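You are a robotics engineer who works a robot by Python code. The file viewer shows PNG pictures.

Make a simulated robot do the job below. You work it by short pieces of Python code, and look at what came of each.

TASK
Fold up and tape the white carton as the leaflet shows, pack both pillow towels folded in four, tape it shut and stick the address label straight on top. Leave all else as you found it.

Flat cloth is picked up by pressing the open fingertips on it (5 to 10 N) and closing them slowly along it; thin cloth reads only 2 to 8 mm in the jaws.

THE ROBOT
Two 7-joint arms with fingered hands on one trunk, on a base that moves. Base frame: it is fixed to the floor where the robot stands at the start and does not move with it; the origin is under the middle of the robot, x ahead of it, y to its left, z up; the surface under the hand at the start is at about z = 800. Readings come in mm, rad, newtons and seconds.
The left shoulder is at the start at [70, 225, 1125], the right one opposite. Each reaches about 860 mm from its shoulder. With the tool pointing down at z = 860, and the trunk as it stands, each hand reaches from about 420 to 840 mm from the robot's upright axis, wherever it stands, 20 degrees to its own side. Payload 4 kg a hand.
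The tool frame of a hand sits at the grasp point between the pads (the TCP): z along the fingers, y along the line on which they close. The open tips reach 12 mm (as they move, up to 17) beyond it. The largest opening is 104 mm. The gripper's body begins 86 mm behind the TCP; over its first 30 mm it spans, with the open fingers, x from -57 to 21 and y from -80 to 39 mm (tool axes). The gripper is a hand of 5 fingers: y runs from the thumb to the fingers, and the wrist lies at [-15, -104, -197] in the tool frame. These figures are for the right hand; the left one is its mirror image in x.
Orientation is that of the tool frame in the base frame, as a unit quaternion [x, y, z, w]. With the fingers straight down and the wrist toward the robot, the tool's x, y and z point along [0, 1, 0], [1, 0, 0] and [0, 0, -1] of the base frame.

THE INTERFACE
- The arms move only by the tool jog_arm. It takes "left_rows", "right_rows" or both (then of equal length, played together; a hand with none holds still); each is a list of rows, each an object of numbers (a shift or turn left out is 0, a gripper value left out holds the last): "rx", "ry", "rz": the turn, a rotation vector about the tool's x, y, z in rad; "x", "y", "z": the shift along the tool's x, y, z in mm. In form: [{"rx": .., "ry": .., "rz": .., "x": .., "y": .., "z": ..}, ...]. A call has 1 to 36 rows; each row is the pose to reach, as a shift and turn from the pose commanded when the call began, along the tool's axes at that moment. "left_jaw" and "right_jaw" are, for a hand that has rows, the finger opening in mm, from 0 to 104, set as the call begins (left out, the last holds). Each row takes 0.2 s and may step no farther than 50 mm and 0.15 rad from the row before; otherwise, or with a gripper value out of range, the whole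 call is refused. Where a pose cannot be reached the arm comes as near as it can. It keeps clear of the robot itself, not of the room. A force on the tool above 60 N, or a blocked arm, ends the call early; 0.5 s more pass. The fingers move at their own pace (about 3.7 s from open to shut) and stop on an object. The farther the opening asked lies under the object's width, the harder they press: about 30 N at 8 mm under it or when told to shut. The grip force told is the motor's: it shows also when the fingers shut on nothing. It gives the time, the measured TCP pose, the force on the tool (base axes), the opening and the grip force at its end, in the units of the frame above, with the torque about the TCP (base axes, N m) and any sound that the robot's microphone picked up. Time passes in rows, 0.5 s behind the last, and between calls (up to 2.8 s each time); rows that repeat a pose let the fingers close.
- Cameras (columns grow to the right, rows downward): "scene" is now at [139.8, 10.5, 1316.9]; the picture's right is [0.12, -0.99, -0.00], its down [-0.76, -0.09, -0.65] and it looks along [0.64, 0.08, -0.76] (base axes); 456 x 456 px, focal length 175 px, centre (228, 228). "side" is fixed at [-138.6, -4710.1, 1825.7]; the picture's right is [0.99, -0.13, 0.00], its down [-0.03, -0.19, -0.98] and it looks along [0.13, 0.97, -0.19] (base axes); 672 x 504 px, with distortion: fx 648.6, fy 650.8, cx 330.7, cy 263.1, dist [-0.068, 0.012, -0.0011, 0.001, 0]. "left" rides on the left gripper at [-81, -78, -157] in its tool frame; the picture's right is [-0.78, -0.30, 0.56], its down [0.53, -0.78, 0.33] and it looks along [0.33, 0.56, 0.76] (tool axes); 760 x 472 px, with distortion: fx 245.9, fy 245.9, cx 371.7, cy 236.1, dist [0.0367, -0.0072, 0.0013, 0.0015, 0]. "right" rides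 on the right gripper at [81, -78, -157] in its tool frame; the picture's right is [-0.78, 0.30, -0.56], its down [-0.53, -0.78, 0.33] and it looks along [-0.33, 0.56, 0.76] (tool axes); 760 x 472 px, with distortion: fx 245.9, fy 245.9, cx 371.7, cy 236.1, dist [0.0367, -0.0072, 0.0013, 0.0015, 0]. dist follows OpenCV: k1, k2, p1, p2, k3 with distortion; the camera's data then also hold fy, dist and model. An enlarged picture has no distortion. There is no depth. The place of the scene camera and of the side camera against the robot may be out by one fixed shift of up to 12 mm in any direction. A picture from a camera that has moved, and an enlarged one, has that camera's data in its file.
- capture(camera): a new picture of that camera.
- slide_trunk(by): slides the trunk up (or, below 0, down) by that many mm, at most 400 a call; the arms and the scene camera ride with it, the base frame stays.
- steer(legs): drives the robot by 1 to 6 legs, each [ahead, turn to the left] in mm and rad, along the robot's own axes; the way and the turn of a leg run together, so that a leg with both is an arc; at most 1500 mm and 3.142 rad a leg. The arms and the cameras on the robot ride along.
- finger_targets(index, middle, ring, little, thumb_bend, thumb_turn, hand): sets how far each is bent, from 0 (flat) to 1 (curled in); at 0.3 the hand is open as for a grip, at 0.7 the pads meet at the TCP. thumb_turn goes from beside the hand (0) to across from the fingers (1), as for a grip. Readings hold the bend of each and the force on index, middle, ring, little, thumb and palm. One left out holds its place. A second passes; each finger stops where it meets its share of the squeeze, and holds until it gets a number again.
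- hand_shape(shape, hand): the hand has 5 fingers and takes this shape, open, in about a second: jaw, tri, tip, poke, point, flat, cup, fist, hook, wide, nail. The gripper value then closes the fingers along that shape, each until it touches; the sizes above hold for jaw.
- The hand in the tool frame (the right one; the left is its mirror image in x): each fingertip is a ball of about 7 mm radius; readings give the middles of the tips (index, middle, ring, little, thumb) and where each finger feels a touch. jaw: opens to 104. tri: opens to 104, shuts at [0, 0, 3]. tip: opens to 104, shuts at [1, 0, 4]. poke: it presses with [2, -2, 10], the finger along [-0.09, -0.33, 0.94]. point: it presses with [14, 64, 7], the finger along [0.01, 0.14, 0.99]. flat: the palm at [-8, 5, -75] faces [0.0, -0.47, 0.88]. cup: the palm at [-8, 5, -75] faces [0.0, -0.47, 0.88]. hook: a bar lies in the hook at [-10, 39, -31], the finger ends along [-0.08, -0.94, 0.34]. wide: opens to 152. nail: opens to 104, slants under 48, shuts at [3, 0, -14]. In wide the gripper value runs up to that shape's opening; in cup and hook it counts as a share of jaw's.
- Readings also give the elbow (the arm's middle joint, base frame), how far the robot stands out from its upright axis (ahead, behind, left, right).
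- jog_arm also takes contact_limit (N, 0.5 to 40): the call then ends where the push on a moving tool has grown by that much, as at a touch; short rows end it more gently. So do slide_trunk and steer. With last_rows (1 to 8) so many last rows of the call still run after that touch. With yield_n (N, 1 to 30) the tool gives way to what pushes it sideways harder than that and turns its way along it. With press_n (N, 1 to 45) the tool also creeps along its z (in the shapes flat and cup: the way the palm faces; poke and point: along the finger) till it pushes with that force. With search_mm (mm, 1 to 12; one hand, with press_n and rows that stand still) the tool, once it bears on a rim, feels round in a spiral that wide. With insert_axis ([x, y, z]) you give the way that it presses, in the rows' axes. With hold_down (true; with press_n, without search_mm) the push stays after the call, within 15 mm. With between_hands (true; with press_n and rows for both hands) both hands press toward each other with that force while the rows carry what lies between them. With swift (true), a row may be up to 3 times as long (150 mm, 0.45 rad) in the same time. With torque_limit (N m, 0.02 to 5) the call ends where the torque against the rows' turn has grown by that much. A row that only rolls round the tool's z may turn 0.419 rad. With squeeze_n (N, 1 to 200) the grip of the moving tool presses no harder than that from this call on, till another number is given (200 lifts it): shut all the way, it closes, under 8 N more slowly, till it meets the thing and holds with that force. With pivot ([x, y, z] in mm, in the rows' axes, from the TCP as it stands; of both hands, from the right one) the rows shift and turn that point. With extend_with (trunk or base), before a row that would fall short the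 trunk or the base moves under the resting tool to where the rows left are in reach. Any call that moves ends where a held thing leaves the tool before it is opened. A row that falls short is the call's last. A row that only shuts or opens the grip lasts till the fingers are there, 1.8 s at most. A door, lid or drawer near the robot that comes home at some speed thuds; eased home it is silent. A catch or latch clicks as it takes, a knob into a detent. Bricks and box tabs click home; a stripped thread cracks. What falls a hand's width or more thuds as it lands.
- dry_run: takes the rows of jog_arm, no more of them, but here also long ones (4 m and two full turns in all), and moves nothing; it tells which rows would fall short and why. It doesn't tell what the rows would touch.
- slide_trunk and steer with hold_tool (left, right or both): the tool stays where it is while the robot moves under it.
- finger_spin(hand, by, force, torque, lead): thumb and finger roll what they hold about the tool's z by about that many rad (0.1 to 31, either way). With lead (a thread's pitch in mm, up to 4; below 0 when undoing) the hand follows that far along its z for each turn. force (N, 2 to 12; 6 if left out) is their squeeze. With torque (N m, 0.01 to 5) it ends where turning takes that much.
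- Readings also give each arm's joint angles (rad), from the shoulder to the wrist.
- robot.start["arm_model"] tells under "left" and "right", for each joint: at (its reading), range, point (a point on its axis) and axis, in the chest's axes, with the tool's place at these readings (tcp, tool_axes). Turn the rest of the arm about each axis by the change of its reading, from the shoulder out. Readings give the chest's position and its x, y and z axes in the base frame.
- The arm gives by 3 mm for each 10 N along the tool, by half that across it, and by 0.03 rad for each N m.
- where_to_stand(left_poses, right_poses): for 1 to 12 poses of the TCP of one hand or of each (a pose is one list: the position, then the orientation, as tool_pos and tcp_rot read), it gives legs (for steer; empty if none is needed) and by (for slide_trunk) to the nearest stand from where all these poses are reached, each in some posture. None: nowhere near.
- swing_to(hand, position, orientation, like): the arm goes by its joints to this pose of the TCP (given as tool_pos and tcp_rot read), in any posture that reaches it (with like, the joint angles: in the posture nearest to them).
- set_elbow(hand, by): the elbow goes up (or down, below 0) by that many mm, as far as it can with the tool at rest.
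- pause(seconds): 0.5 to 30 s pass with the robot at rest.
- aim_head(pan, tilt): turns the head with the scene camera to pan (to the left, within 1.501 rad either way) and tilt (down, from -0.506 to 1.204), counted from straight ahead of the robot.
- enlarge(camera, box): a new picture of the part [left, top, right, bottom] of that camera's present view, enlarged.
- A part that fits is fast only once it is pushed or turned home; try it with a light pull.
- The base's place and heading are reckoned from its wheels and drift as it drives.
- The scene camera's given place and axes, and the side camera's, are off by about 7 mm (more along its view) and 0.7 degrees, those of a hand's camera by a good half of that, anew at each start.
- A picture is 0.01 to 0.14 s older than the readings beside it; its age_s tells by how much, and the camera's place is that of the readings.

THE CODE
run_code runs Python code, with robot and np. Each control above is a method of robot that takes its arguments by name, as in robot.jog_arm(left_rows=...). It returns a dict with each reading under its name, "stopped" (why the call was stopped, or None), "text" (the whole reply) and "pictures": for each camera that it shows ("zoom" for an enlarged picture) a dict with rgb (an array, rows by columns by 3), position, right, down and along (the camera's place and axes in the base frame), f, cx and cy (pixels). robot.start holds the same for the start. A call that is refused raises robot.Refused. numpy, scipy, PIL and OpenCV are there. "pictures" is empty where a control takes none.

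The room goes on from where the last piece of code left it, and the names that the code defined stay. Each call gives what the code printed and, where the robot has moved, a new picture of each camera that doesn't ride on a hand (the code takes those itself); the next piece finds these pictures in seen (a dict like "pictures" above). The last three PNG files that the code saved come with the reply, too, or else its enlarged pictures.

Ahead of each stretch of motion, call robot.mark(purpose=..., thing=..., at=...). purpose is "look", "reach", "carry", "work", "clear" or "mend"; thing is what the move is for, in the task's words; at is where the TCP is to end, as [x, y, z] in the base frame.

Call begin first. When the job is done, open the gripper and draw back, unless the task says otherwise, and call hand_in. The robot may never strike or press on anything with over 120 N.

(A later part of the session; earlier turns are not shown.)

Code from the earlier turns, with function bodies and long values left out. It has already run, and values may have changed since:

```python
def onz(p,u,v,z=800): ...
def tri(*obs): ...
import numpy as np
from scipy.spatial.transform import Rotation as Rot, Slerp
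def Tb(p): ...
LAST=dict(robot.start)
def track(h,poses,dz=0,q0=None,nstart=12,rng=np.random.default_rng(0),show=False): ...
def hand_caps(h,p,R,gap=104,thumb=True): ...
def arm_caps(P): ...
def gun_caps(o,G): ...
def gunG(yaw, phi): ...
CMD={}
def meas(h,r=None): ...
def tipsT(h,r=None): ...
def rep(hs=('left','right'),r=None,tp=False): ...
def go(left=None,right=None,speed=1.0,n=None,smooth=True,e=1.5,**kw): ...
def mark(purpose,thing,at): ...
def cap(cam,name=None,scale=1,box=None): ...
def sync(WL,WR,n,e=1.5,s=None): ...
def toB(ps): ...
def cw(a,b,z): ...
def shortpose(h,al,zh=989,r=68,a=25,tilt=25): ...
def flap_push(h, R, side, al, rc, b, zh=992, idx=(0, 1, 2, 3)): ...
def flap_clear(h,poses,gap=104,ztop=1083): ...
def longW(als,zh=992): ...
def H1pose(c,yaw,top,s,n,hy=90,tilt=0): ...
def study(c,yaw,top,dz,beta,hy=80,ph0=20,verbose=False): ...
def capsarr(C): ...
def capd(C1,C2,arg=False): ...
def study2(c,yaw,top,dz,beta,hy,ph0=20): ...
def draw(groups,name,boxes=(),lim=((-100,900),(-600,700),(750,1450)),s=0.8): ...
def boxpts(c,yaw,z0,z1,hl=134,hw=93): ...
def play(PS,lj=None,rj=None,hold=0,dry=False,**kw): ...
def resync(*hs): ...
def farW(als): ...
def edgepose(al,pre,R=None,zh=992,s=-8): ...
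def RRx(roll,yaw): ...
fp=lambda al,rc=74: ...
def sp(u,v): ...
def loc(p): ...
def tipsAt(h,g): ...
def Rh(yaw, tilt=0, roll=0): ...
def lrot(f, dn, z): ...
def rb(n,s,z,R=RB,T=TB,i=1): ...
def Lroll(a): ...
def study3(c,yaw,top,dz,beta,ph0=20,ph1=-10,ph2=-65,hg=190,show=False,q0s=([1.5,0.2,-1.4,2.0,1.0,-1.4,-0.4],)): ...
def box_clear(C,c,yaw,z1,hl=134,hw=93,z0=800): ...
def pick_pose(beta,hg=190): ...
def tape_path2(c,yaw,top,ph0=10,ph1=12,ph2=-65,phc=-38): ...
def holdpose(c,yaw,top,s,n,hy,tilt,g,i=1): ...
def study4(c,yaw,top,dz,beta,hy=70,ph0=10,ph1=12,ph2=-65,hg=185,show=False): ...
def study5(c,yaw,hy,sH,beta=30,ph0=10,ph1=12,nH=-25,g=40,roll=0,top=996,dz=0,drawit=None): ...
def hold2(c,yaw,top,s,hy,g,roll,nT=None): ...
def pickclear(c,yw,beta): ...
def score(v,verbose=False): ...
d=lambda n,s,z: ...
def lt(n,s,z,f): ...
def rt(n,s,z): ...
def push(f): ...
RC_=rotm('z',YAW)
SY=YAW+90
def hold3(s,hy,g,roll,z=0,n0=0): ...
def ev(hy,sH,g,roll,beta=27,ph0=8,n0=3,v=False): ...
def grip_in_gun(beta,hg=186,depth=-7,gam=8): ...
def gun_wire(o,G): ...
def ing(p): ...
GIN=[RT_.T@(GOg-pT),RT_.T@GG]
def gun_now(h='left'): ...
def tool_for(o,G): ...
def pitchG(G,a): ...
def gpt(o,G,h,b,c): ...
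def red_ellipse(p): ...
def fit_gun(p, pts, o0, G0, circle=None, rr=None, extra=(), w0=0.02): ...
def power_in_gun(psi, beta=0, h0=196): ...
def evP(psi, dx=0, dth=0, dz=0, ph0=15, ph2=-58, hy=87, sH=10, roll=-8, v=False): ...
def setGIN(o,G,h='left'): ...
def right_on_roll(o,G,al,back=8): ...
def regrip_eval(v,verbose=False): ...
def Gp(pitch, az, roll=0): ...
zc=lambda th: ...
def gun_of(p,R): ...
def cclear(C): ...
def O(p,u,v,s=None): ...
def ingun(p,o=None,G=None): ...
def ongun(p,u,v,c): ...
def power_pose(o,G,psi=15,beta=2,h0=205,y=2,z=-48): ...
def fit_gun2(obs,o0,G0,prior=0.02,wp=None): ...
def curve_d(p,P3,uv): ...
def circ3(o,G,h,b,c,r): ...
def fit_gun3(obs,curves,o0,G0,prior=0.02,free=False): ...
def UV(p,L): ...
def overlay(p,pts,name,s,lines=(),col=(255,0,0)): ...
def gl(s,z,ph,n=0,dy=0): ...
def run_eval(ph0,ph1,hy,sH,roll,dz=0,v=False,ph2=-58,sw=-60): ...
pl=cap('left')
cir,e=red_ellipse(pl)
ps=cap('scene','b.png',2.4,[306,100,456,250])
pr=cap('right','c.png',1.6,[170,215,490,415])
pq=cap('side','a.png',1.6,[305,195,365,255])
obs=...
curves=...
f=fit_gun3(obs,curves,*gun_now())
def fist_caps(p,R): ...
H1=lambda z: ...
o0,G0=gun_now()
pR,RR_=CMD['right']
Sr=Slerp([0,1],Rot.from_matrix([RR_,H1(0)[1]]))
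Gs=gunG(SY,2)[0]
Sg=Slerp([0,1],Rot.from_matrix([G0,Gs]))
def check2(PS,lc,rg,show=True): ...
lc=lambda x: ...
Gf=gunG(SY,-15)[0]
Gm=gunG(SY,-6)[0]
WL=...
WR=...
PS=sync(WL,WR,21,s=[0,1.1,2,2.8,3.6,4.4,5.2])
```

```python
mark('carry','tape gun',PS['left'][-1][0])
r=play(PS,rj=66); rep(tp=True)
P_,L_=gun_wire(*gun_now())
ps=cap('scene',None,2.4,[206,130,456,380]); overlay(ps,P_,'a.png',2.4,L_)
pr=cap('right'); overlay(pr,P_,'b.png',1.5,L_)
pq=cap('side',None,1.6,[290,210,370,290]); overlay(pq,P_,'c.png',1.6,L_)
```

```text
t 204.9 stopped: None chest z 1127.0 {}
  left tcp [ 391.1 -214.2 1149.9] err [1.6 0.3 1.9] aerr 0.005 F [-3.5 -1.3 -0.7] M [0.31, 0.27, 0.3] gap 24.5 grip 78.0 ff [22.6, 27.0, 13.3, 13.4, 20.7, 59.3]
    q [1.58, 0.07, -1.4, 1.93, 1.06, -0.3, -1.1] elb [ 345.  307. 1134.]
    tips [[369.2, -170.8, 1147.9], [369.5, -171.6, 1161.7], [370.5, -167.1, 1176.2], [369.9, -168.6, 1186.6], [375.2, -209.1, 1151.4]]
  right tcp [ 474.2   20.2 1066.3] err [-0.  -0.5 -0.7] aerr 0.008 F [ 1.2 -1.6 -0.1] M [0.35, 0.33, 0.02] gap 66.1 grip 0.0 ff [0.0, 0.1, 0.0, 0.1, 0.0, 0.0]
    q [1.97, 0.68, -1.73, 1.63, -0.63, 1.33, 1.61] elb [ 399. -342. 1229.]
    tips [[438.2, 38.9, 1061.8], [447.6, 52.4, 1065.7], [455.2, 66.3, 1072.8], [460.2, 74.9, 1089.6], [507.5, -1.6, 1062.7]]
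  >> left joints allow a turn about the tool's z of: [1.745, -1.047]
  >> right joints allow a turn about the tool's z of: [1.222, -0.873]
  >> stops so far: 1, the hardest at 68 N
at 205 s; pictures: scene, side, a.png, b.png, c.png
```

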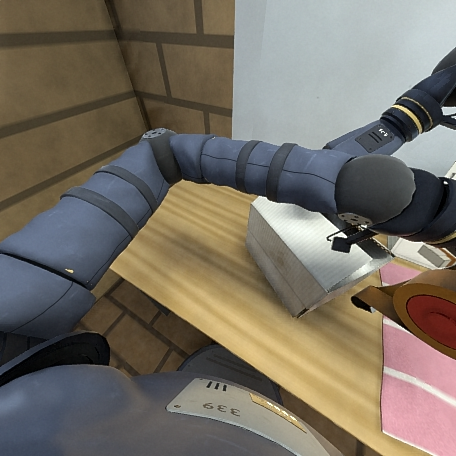

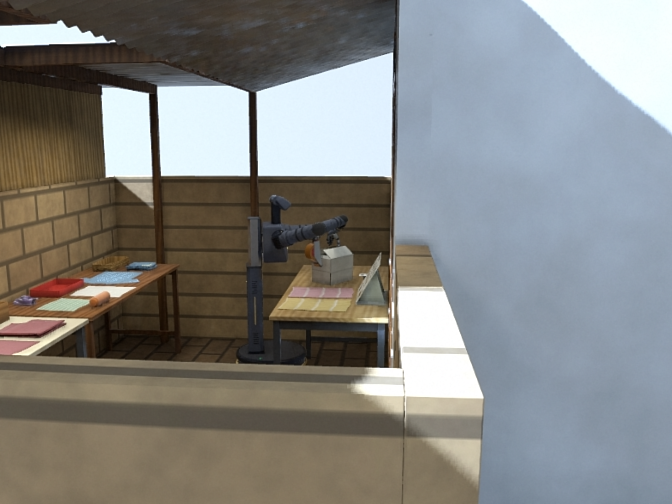

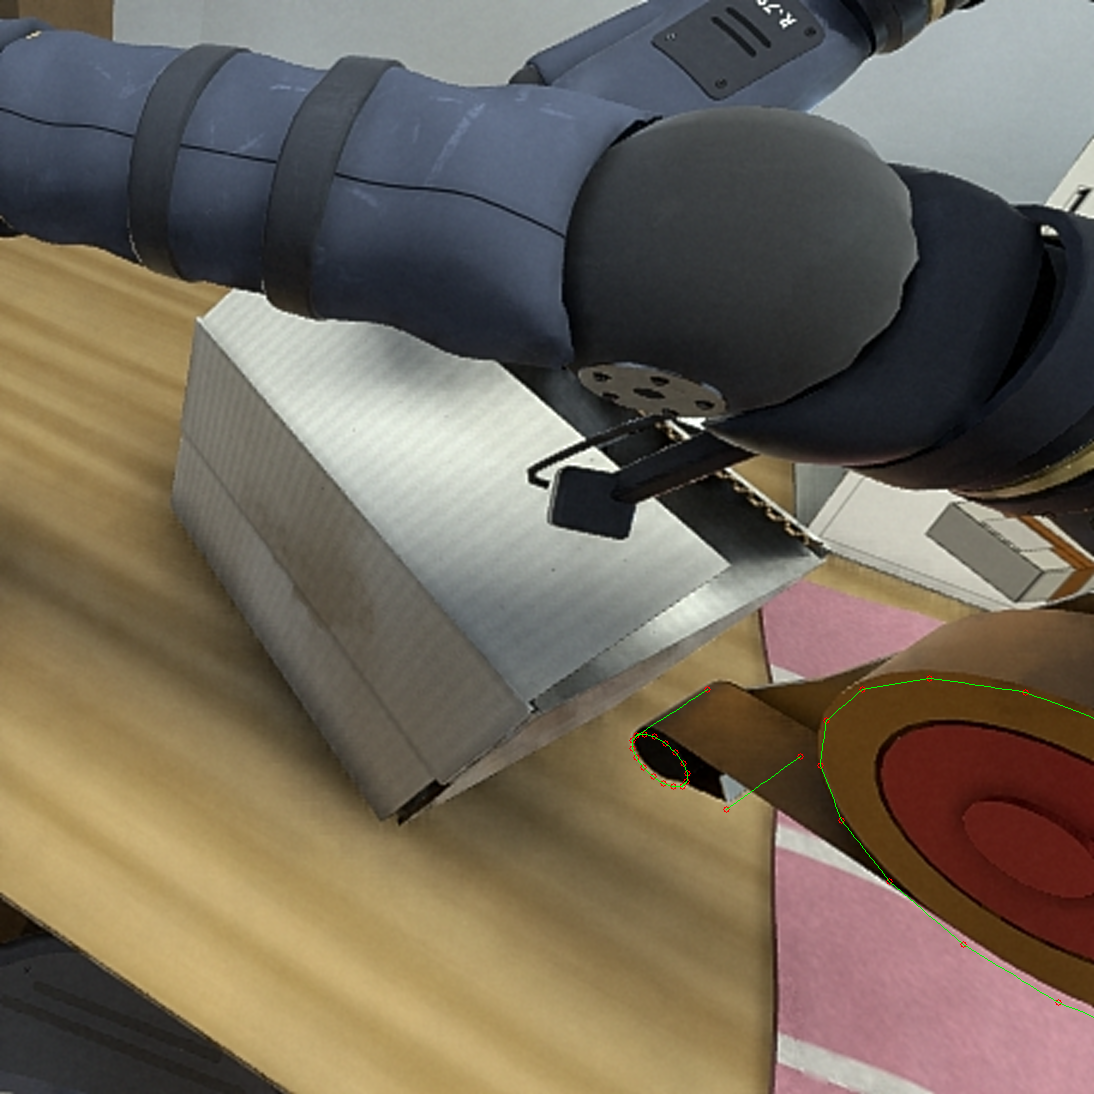

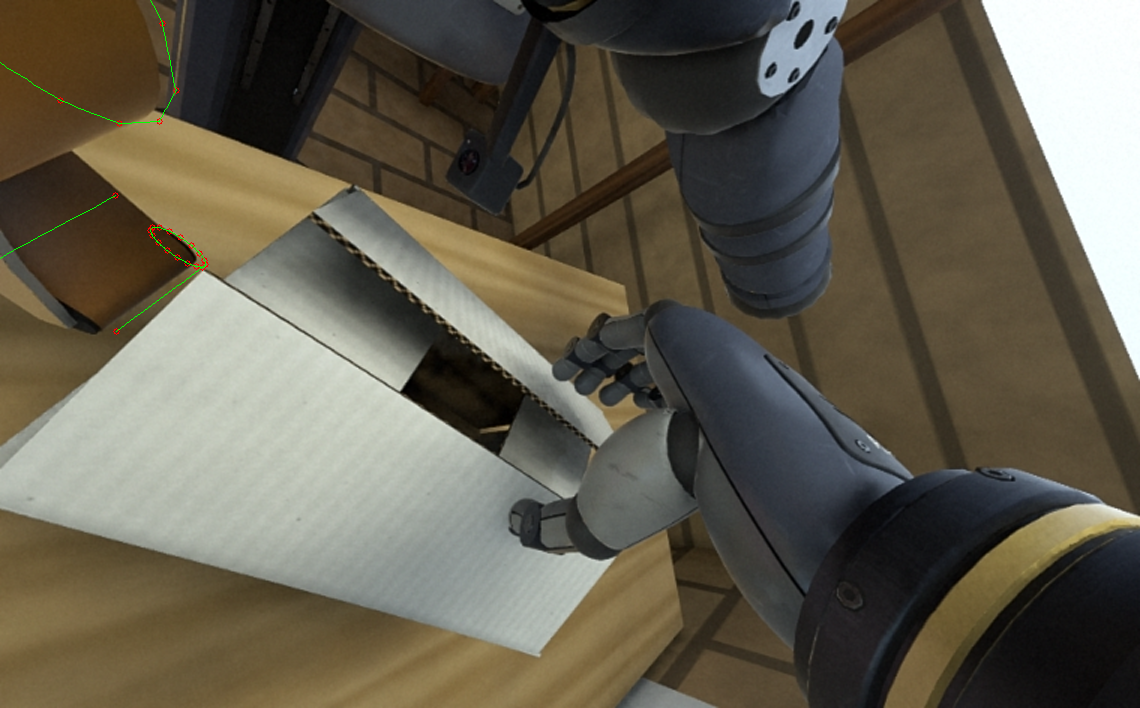

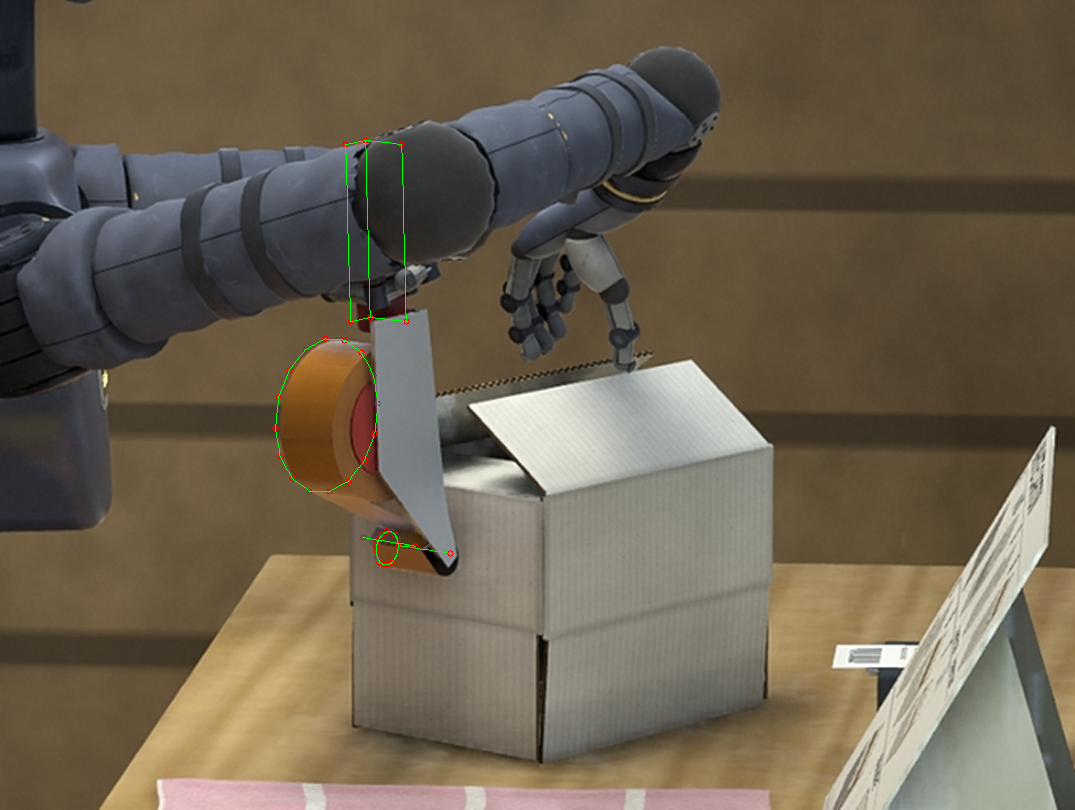

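```python
def arm_now(h):
    p,R=meas(h); sg=1 if h=='left' else -1
    sh=Tb(np.array(LAST['chest position'])+np.array(LAST['chest axes']).T@[70,sg*225,0]); el=Tb(LAST[h+'_elbow']); wr=p+R@[15*sg,-104,-197]
    return [(sh,el,55),(el,wr,46)]
print(capd(lc(meas('left')),arm_now('right'),True))
mark('work','white carton: hold both long flaps shut',H1(-4)[0])
r=go(right=[H1(2)],n=6)
r=play({'right':[CMD['right']]*4},press_n=18,hold_down=True); rep(tp=True)
print([loc(t).round() for t in tipsT('right')])
P_,L_=gun_wire(*gun_now())
ps=cap('scene','a.png',2.4,[226,160,426,360])
pr=cap('right','b.png',1.5)
pq=cap('side','c.png',1.6,[298,228,362,292])
```

```text
(np.float64(33.09103880885233), (np.int64(23), np.int64(0)))
t 207.9 stopped: None chest z 1126.4 {}
  left tcp [ 389.6 -214.6 1150.3] err [ 0.1 -0.1  2.3] aerr 0.005 F [-2.4 -1.  -1.6] M [0.15, 0.24, 0.11] gap 24.5 grip 78.2 ff [22.6, 27.1, 13.2, 13.4, 20.8, 59.3]
    q [1.58, 0.07, -1.4, 1.93, 1.07, -0.3, -1.1] elb [ 345.  307. 1134.]
    tips [[367.8, -171.2, 1148.3], [368.1, -172.0, 1162.1], [369.1, -167.5, 1176.6], [368.5, -169.0, 1187.0], [373.7, -209.5, 1151.8]]
  right tcp [ 474.5   21.5 1007.5] err [ 0.2 -0.9  3.4] aerr 0.008 F [ 0.5 -3.1 11.2] M [0.37, 0.23, -0.03] gap 67.7 grip 0.1 ff [5.1, 0.0, 0.0, 0.0, 5.5, 0.0]
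    q [1.89, 0.7, -1.79, 1.68, -0.68, 1.22, 1.55] elb [ 404. -344. 1206.]
    tips [[439.9, 40.1, 1001.4], [448.0, 53.7, 1007.0], [455.6, 67.6, 1014.2], [460.6, 76.1, 1031.1], [506.8, 0.6, 1004.1]]
  >> right joints allow a turn about the tool's z of: [1.222, -0.698]
  >> stops so far: 1, the hardest at 68 N
[array([ -37.,   14., 1001.]), array([ -38.,   29., 1007.]), array([ -40.,   45., 1014.]), array([ -41.,   55., 1031.]), array([  40.,   19., 1004.])]
at 208 s; pictures: scene, side, a.png, b.png, c.png
```

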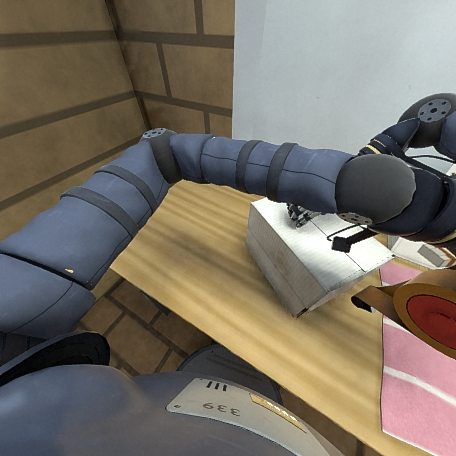

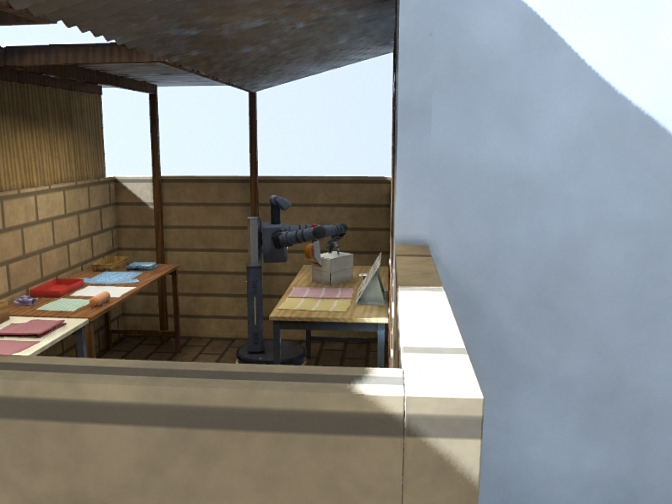

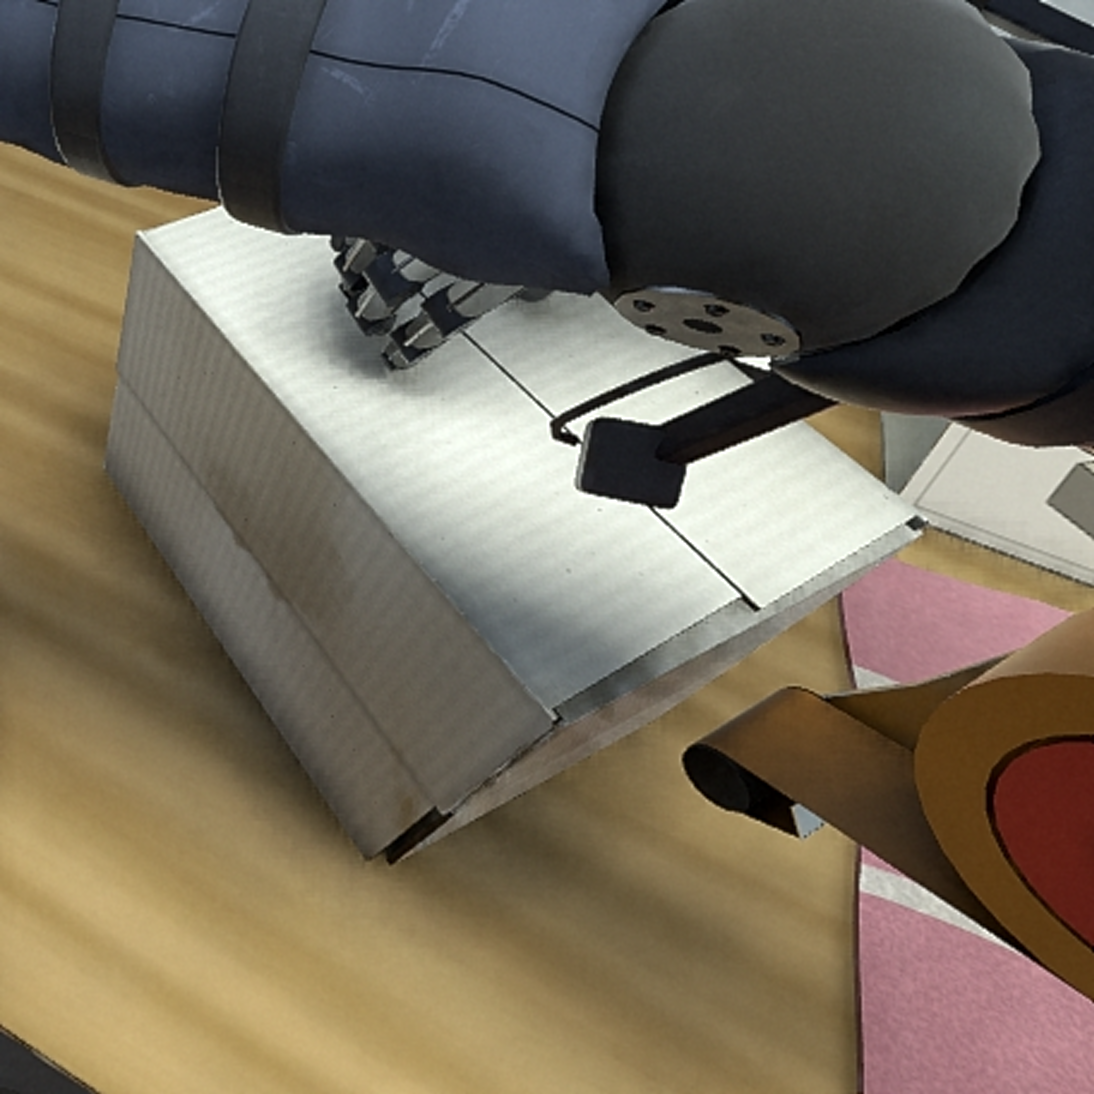

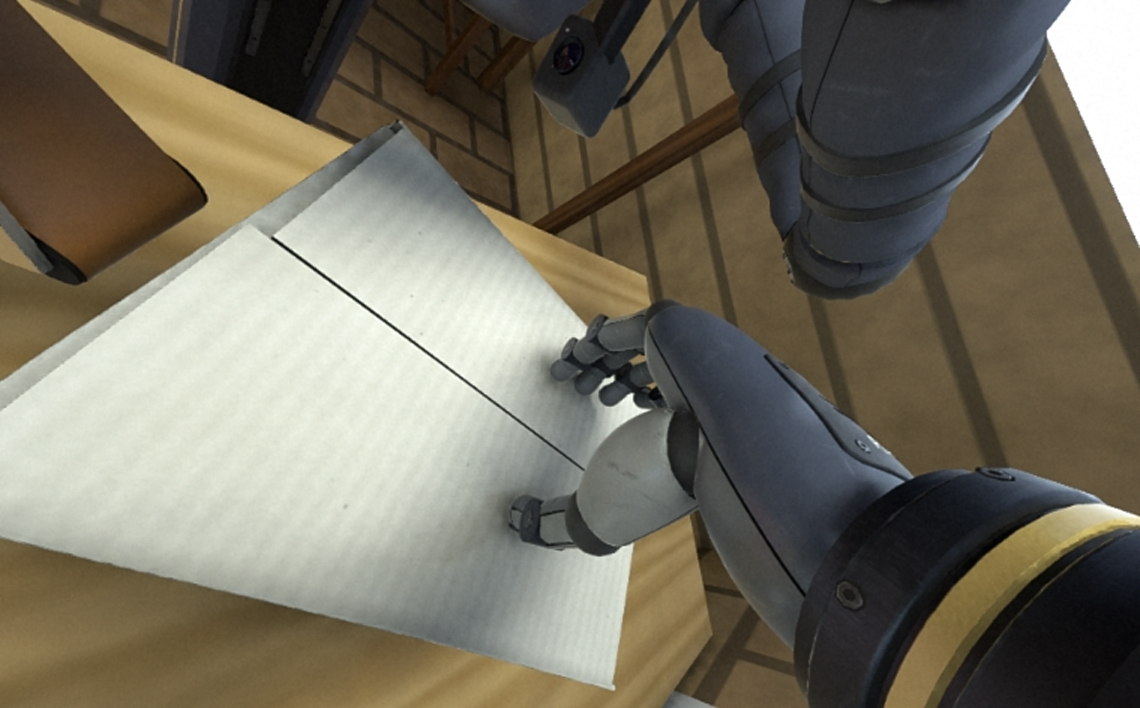

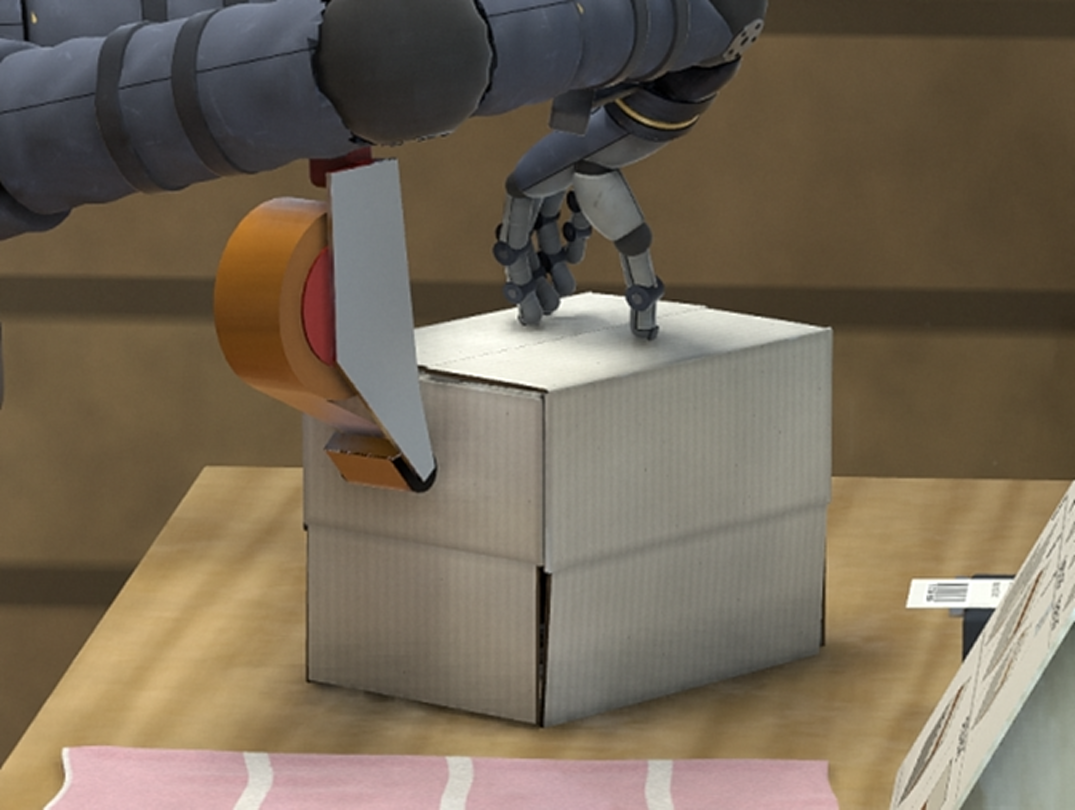

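```python
print(LAST['text'].split('\n')[-3:])
s1=tri(O(ps,760,608),O(pr,246,223)); s2=tri(O(ps,744,597),O(pr,272,237)); print('far flap end',loc(s1[0]),s1[1],'near flap end',loc(s2[0]),s2[1])
print('seam mid',loc(onz(*O(pr,583,469),996)),loc(onz(*O(ps,466,333),996)))
print('NR',loc(tri(O(ps,556,718),O(pr,397,121))[0]),'FR',loc(tri(O(ps,927,523),O(pq,546,390))[0]),'FL',loc(tri(O(pr,614,689),O(pq,831,327))[0]),'NL',loc(onz(*O(ps,137,234),994.5)))
print('wall top edge',loc(onz(*O(ps,560,724),992)),loc(onz(*O(ps,921,535),992)),loc(onz(*O(pr,313,176),992)),loc(onz(*O(pr,0,381),992)))
pl=cap('left'); cir,e=red_ellipse(pl)
obs=[(ps,(0,0,26),(716,777)),(ps,(12,25,24),(799,837)),(pq,(12,25,24),(326,449)),(pq,(12,25,-24),(393,456)),(pq,(77,56,-29.5),(337,362)),(pq,(181,16,-29.5),(398,159)),(pq,(181,64,-29.5),(331,173)),(pr,(0,0,-26),(57,260))]
curves=[(pl,(105,60,24.5,36.5),cir[::8])]
o_,G_=gun_now()
f=fit_gun3(obs,curves,o_,G_); print(f[2:]); print(loc(o_),loc(f[0]),(RC_.T@f[1]).round(3).tolist())
```

```text
['chest axes: [[1.0, -0.0001, 0.0008], [0.0001, 1.0, 0.0003], [-0.0008, -0.0003, 1.0]]', 'head pan, tilt: [0.3, 0.871]', 'stops so far: 1, the hardest at 68 N']
far flap end [   2.5 -129.   996.6] [2.3, 2.3] near flap end [   1.  -122.9  996.5] [1.4, 1.4]
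seam mid [ -0.2  54.6 996. ] [  2.1  15.8 996. ]
NR [ -89.1 -126.4  994.3] FR [  93.8 -130.2  992.9] FL [ 91.4 130.4 990.5] NL [-92.8 132.7 994.5]
wall top edge [ -88.2 -125.7  992. ] [  87.1 -132.7  992. ] [ -32.9 -131.7  992. ] [  67.2 -135.   992. ]
(array([ 7. , -3.1, -0.6,  2.2,  1.1,  3.7]), array([0.4, 1. , 2.9, 2.4, 4.2, 3.8, 0.9, 0.4]), np.float64(0.8))
[   0.6 -162.9  945.9] [   1.8 -160.7  949.5] [[-0.011, -0.005, -1.0], [0.106, -0.994, 0.004], [-0.994, -0.106, 0.012]]
at 208 s; pictures: none, as the robot has not moved
```

```python
Gm_=Slerp([0,1],Rot.from_matrix([G_,f[1]]))(.5).as_matrix(); setGIN((o_+2*f[0])/3,Gm_)
F0=Tb(LAST['left_contact_force']); M0=Tb(LAST['left_wrist_torque'])
pL,RL_=CMD['left']
o_,G_=gun_now(); print(loc(o_))
def gstate():
    o,G=gun_now(); l=RC_.T@G
    print('roller',loc(o).round(1),'phi %.1f'%np.degrees(np.arctan2(l[1,0],-l[2,0])),'dF',(RC_.T@(Tb(LAST['left_contact_force'])-F0)).round(1),'dM',np.round(RC_.T@(Tb(LAST['left_wrist_torque'])-M0),2).tolist(),'| right F',(RC_.T@Tb(LAST['right_contact_force'])).round(1),LAST['right_finger forces'],'stopped',LAST['stopped'])
    print('   ff',LAST['left_finger forces'],'q',np.round(LAST['left_joint angles'],2).tolist(),[l for l in LAST['text'].split('\n') if not l.startswith(('t:','left','right','trunk','robot x','stands','chest','head','stops so'))])
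mark('work','tape the bottom seam',pL+RC_@[0,22,0])
r=go(left=[(pL+RC_@[0,23,0],RL_)],n=4,hold=2,contact_limit=9); gstate()
ps=cap('scene','a.png',2.4,[310,240,430,360])
pr=cap('right','b.png',1.5)
pq=cap('side','c.png',1.6,[305,245,337,277])
```

```text
[   1.4 -161.5  948.3]
roller [   1.1 -140.1  948.2] phi 3.6 dF [ 1.2 -4.   0.4] dM [-0.17, -0.06, 0.21] | right F [ 1.2 -3.6 18.4] [8.4, 0.0, 0.0, 0.0, 9.3, 0.0] stopped None
   ff [22.9, 27.0, 13.1, 13.3, 19.8, 62.5] q [1.65, 0.14, -1.46, 1.94, 1.18, -0.2, -1.15] []
at 210 s; pictures: scene, side, a.png, b.png, c.png
```

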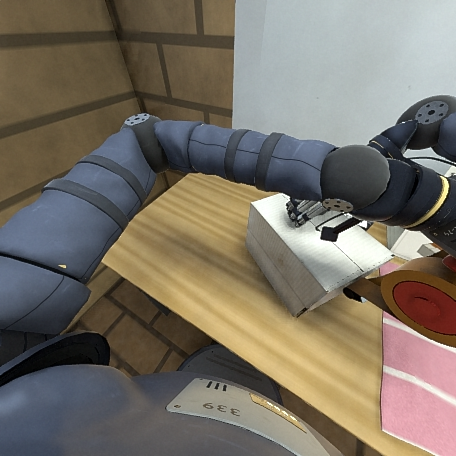

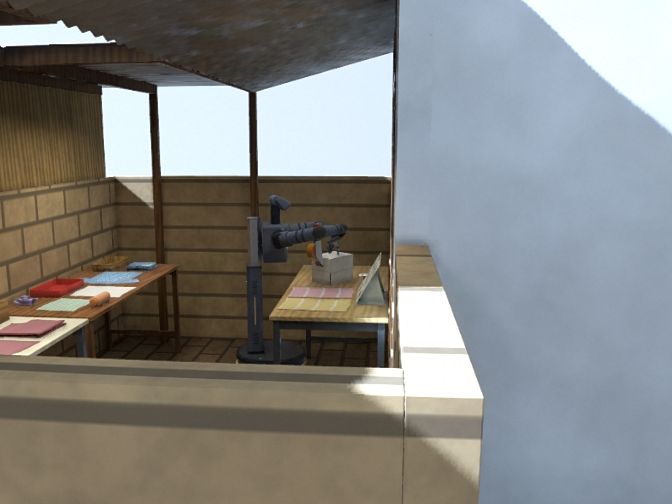

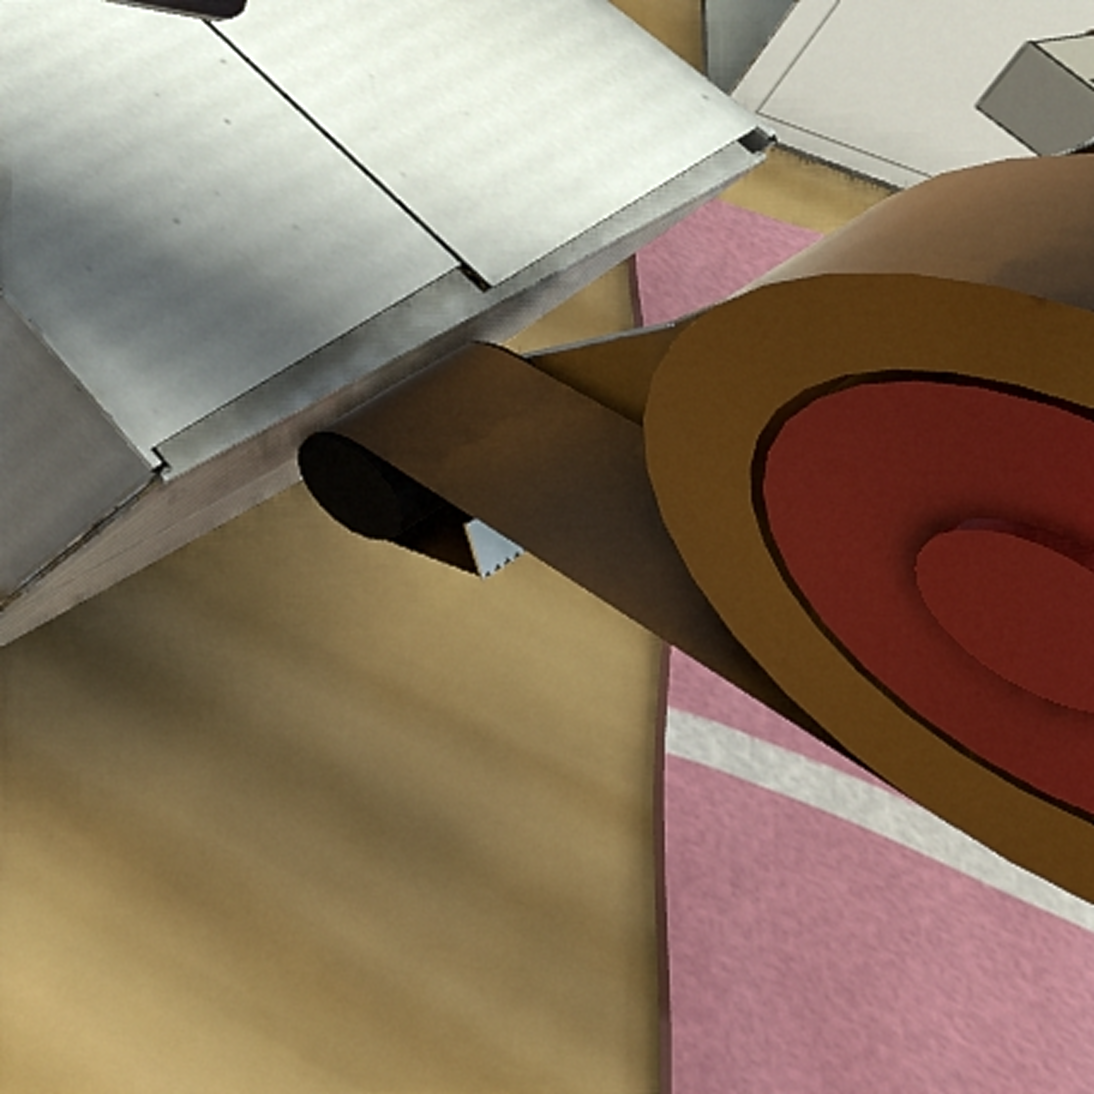

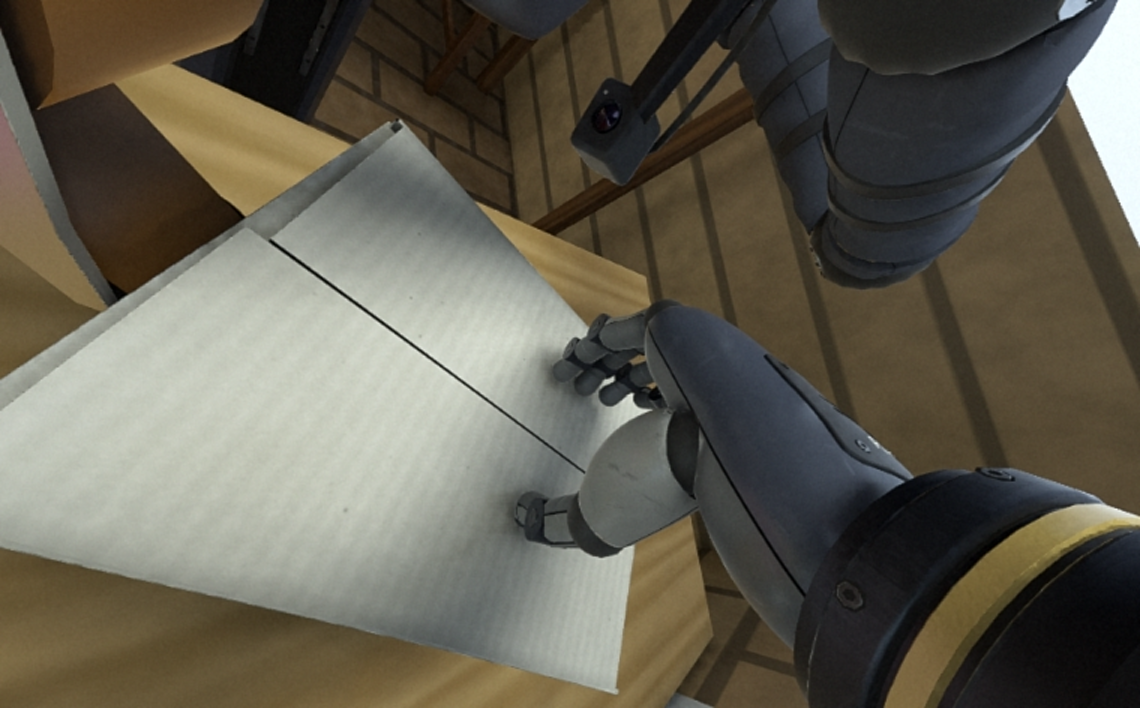

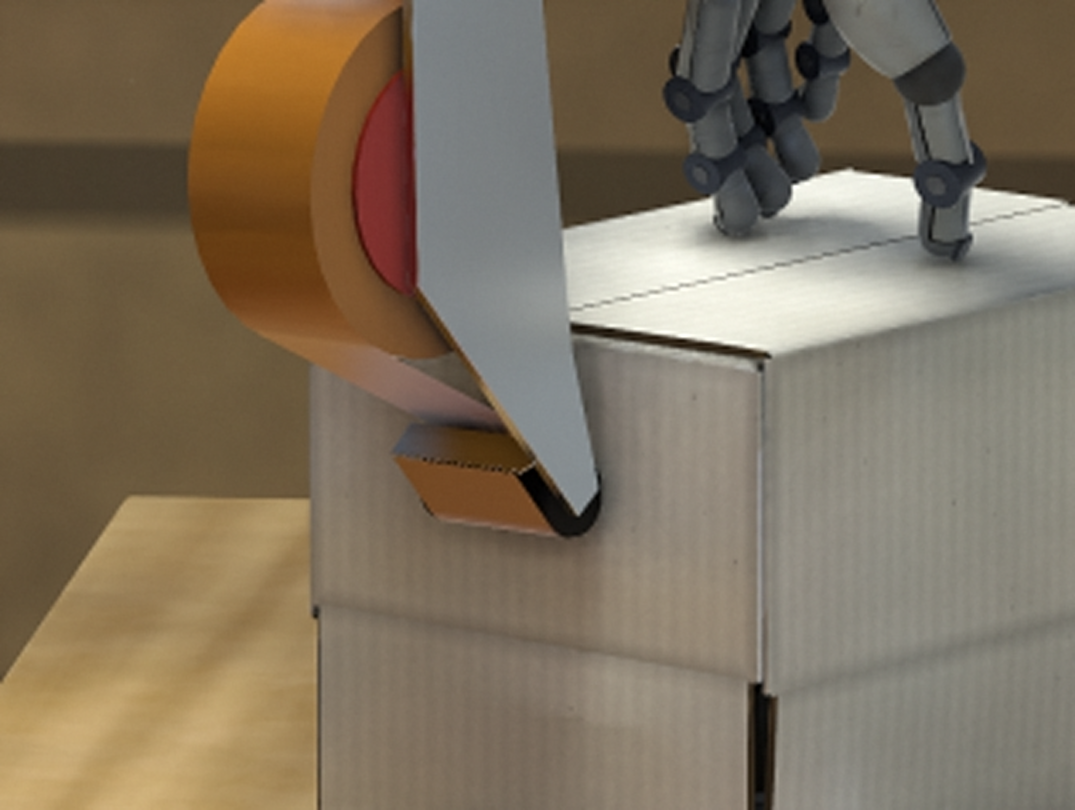

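```python
pL,RL_=CMD['left']
r=go(left=[(pL+RC_@[0,8,0],RL_)],n=2,hold=2,contact_limit=9); gstate()
ps=cap('scene','a.png',2.4,[310,240,430,360])
pl=cap('left'); P_,L_=gun_wire(*gun_now()); overlay(pl,P_,'b.png',1.5,L_)
pq=cap('side','c.png',1.6,[305,245,337,277])
```

```text
roller [   0.7 -135.1  948.7] phi 2.7 dF [ 1.2 -6.3 -1. ] dM [-0.74, -0.13, 0.28] | right F [ 1.4 -3.2 18.3] [8.4, 0.1, 0.0, 0.0, 9.2, 0.1] stopped None
   ff [23.8, 26.5, 13.0, 12.8, 18.1, 67.7] q [1.67, 0.16, -1.48, 1.93, 1.22, -0.16, -1.17] []
at 211 s; pictures: scene, side, a.png, b.png, c.png
```

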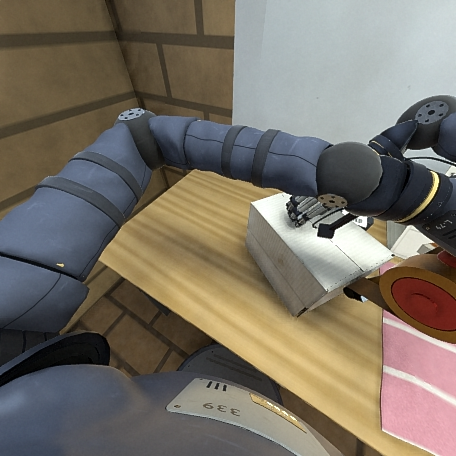

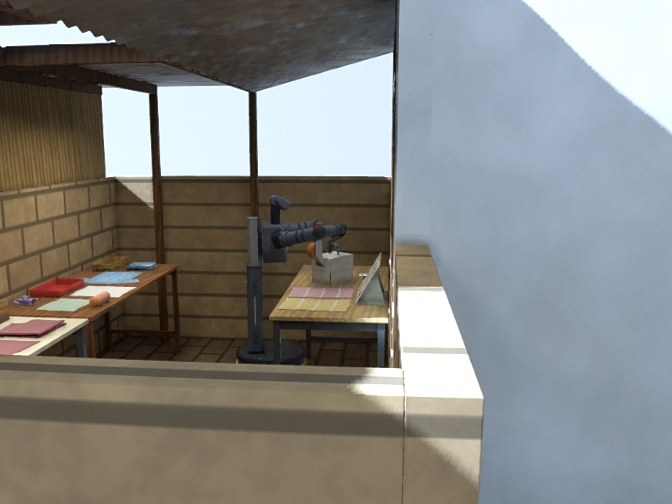

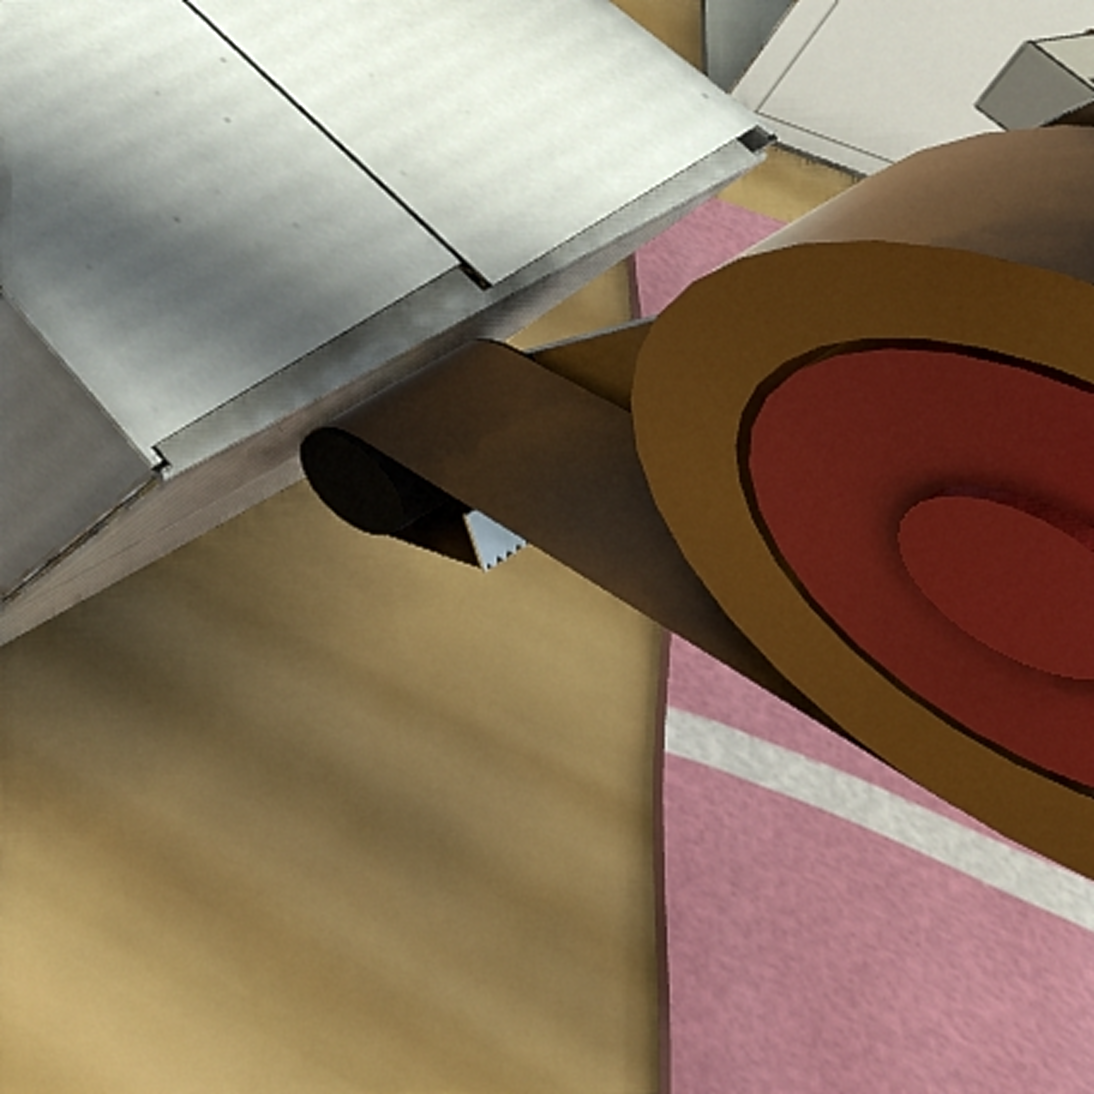

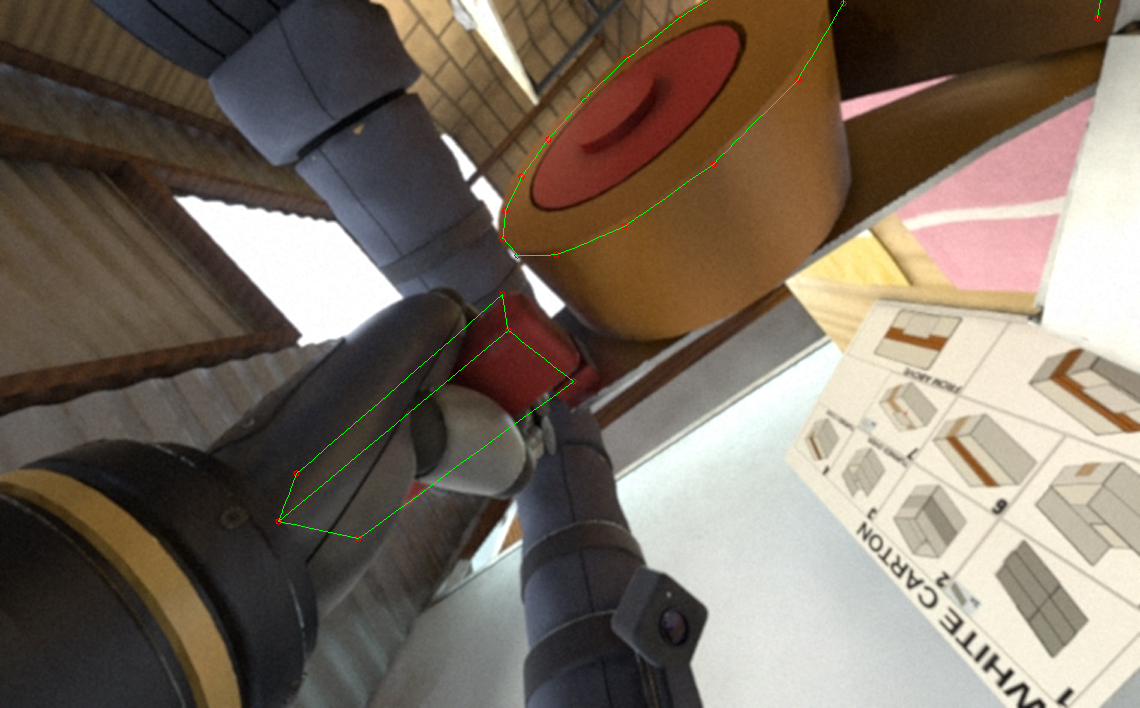

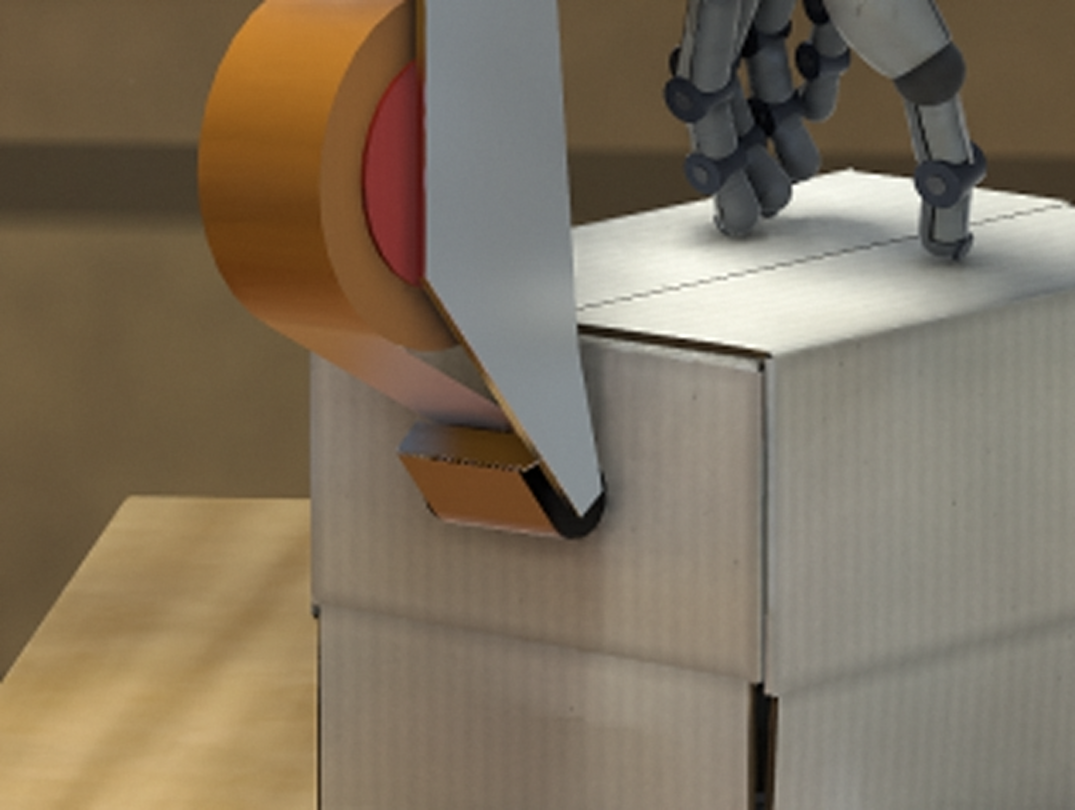

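```python
pL,RL_=CMD['left']
r=play({'left':[(pL+RC_@[0,3,0],RL_),(pL+RC_@[0,5,0],RL_),(pL+RC_@[0,5,3],RL_),(pL+RC_@[0,5,9],RL_),(pL+RC_@[0,5,15],RL_)]},hold=1); gstate()
ps=cap('scene','a.png',2.4,[310,240,430,360])
pq=cap('side','c.png',1.6,[305,245,337,277])
```

```text
roller [   1.4 -130.1  963.4] phi 2.4 dF [ 1.8 -6.7 -1. ] dM [-0.97, -0.2, 0.17] | right F [ 1.6 -2.7 18.2] [9.0, 0.1, 0.1, 0.0, 8.8, 0.0] stopped None
   ff [25.4, 26.5, 13.3, 12.7, 16.6, 70.5] q [1.74, 0.18, -1.51, 1.92, 1.35, -0.12, -1.24] ['heard: rip']
at 213 s; pictures: scene, side, a.png, c.png
```

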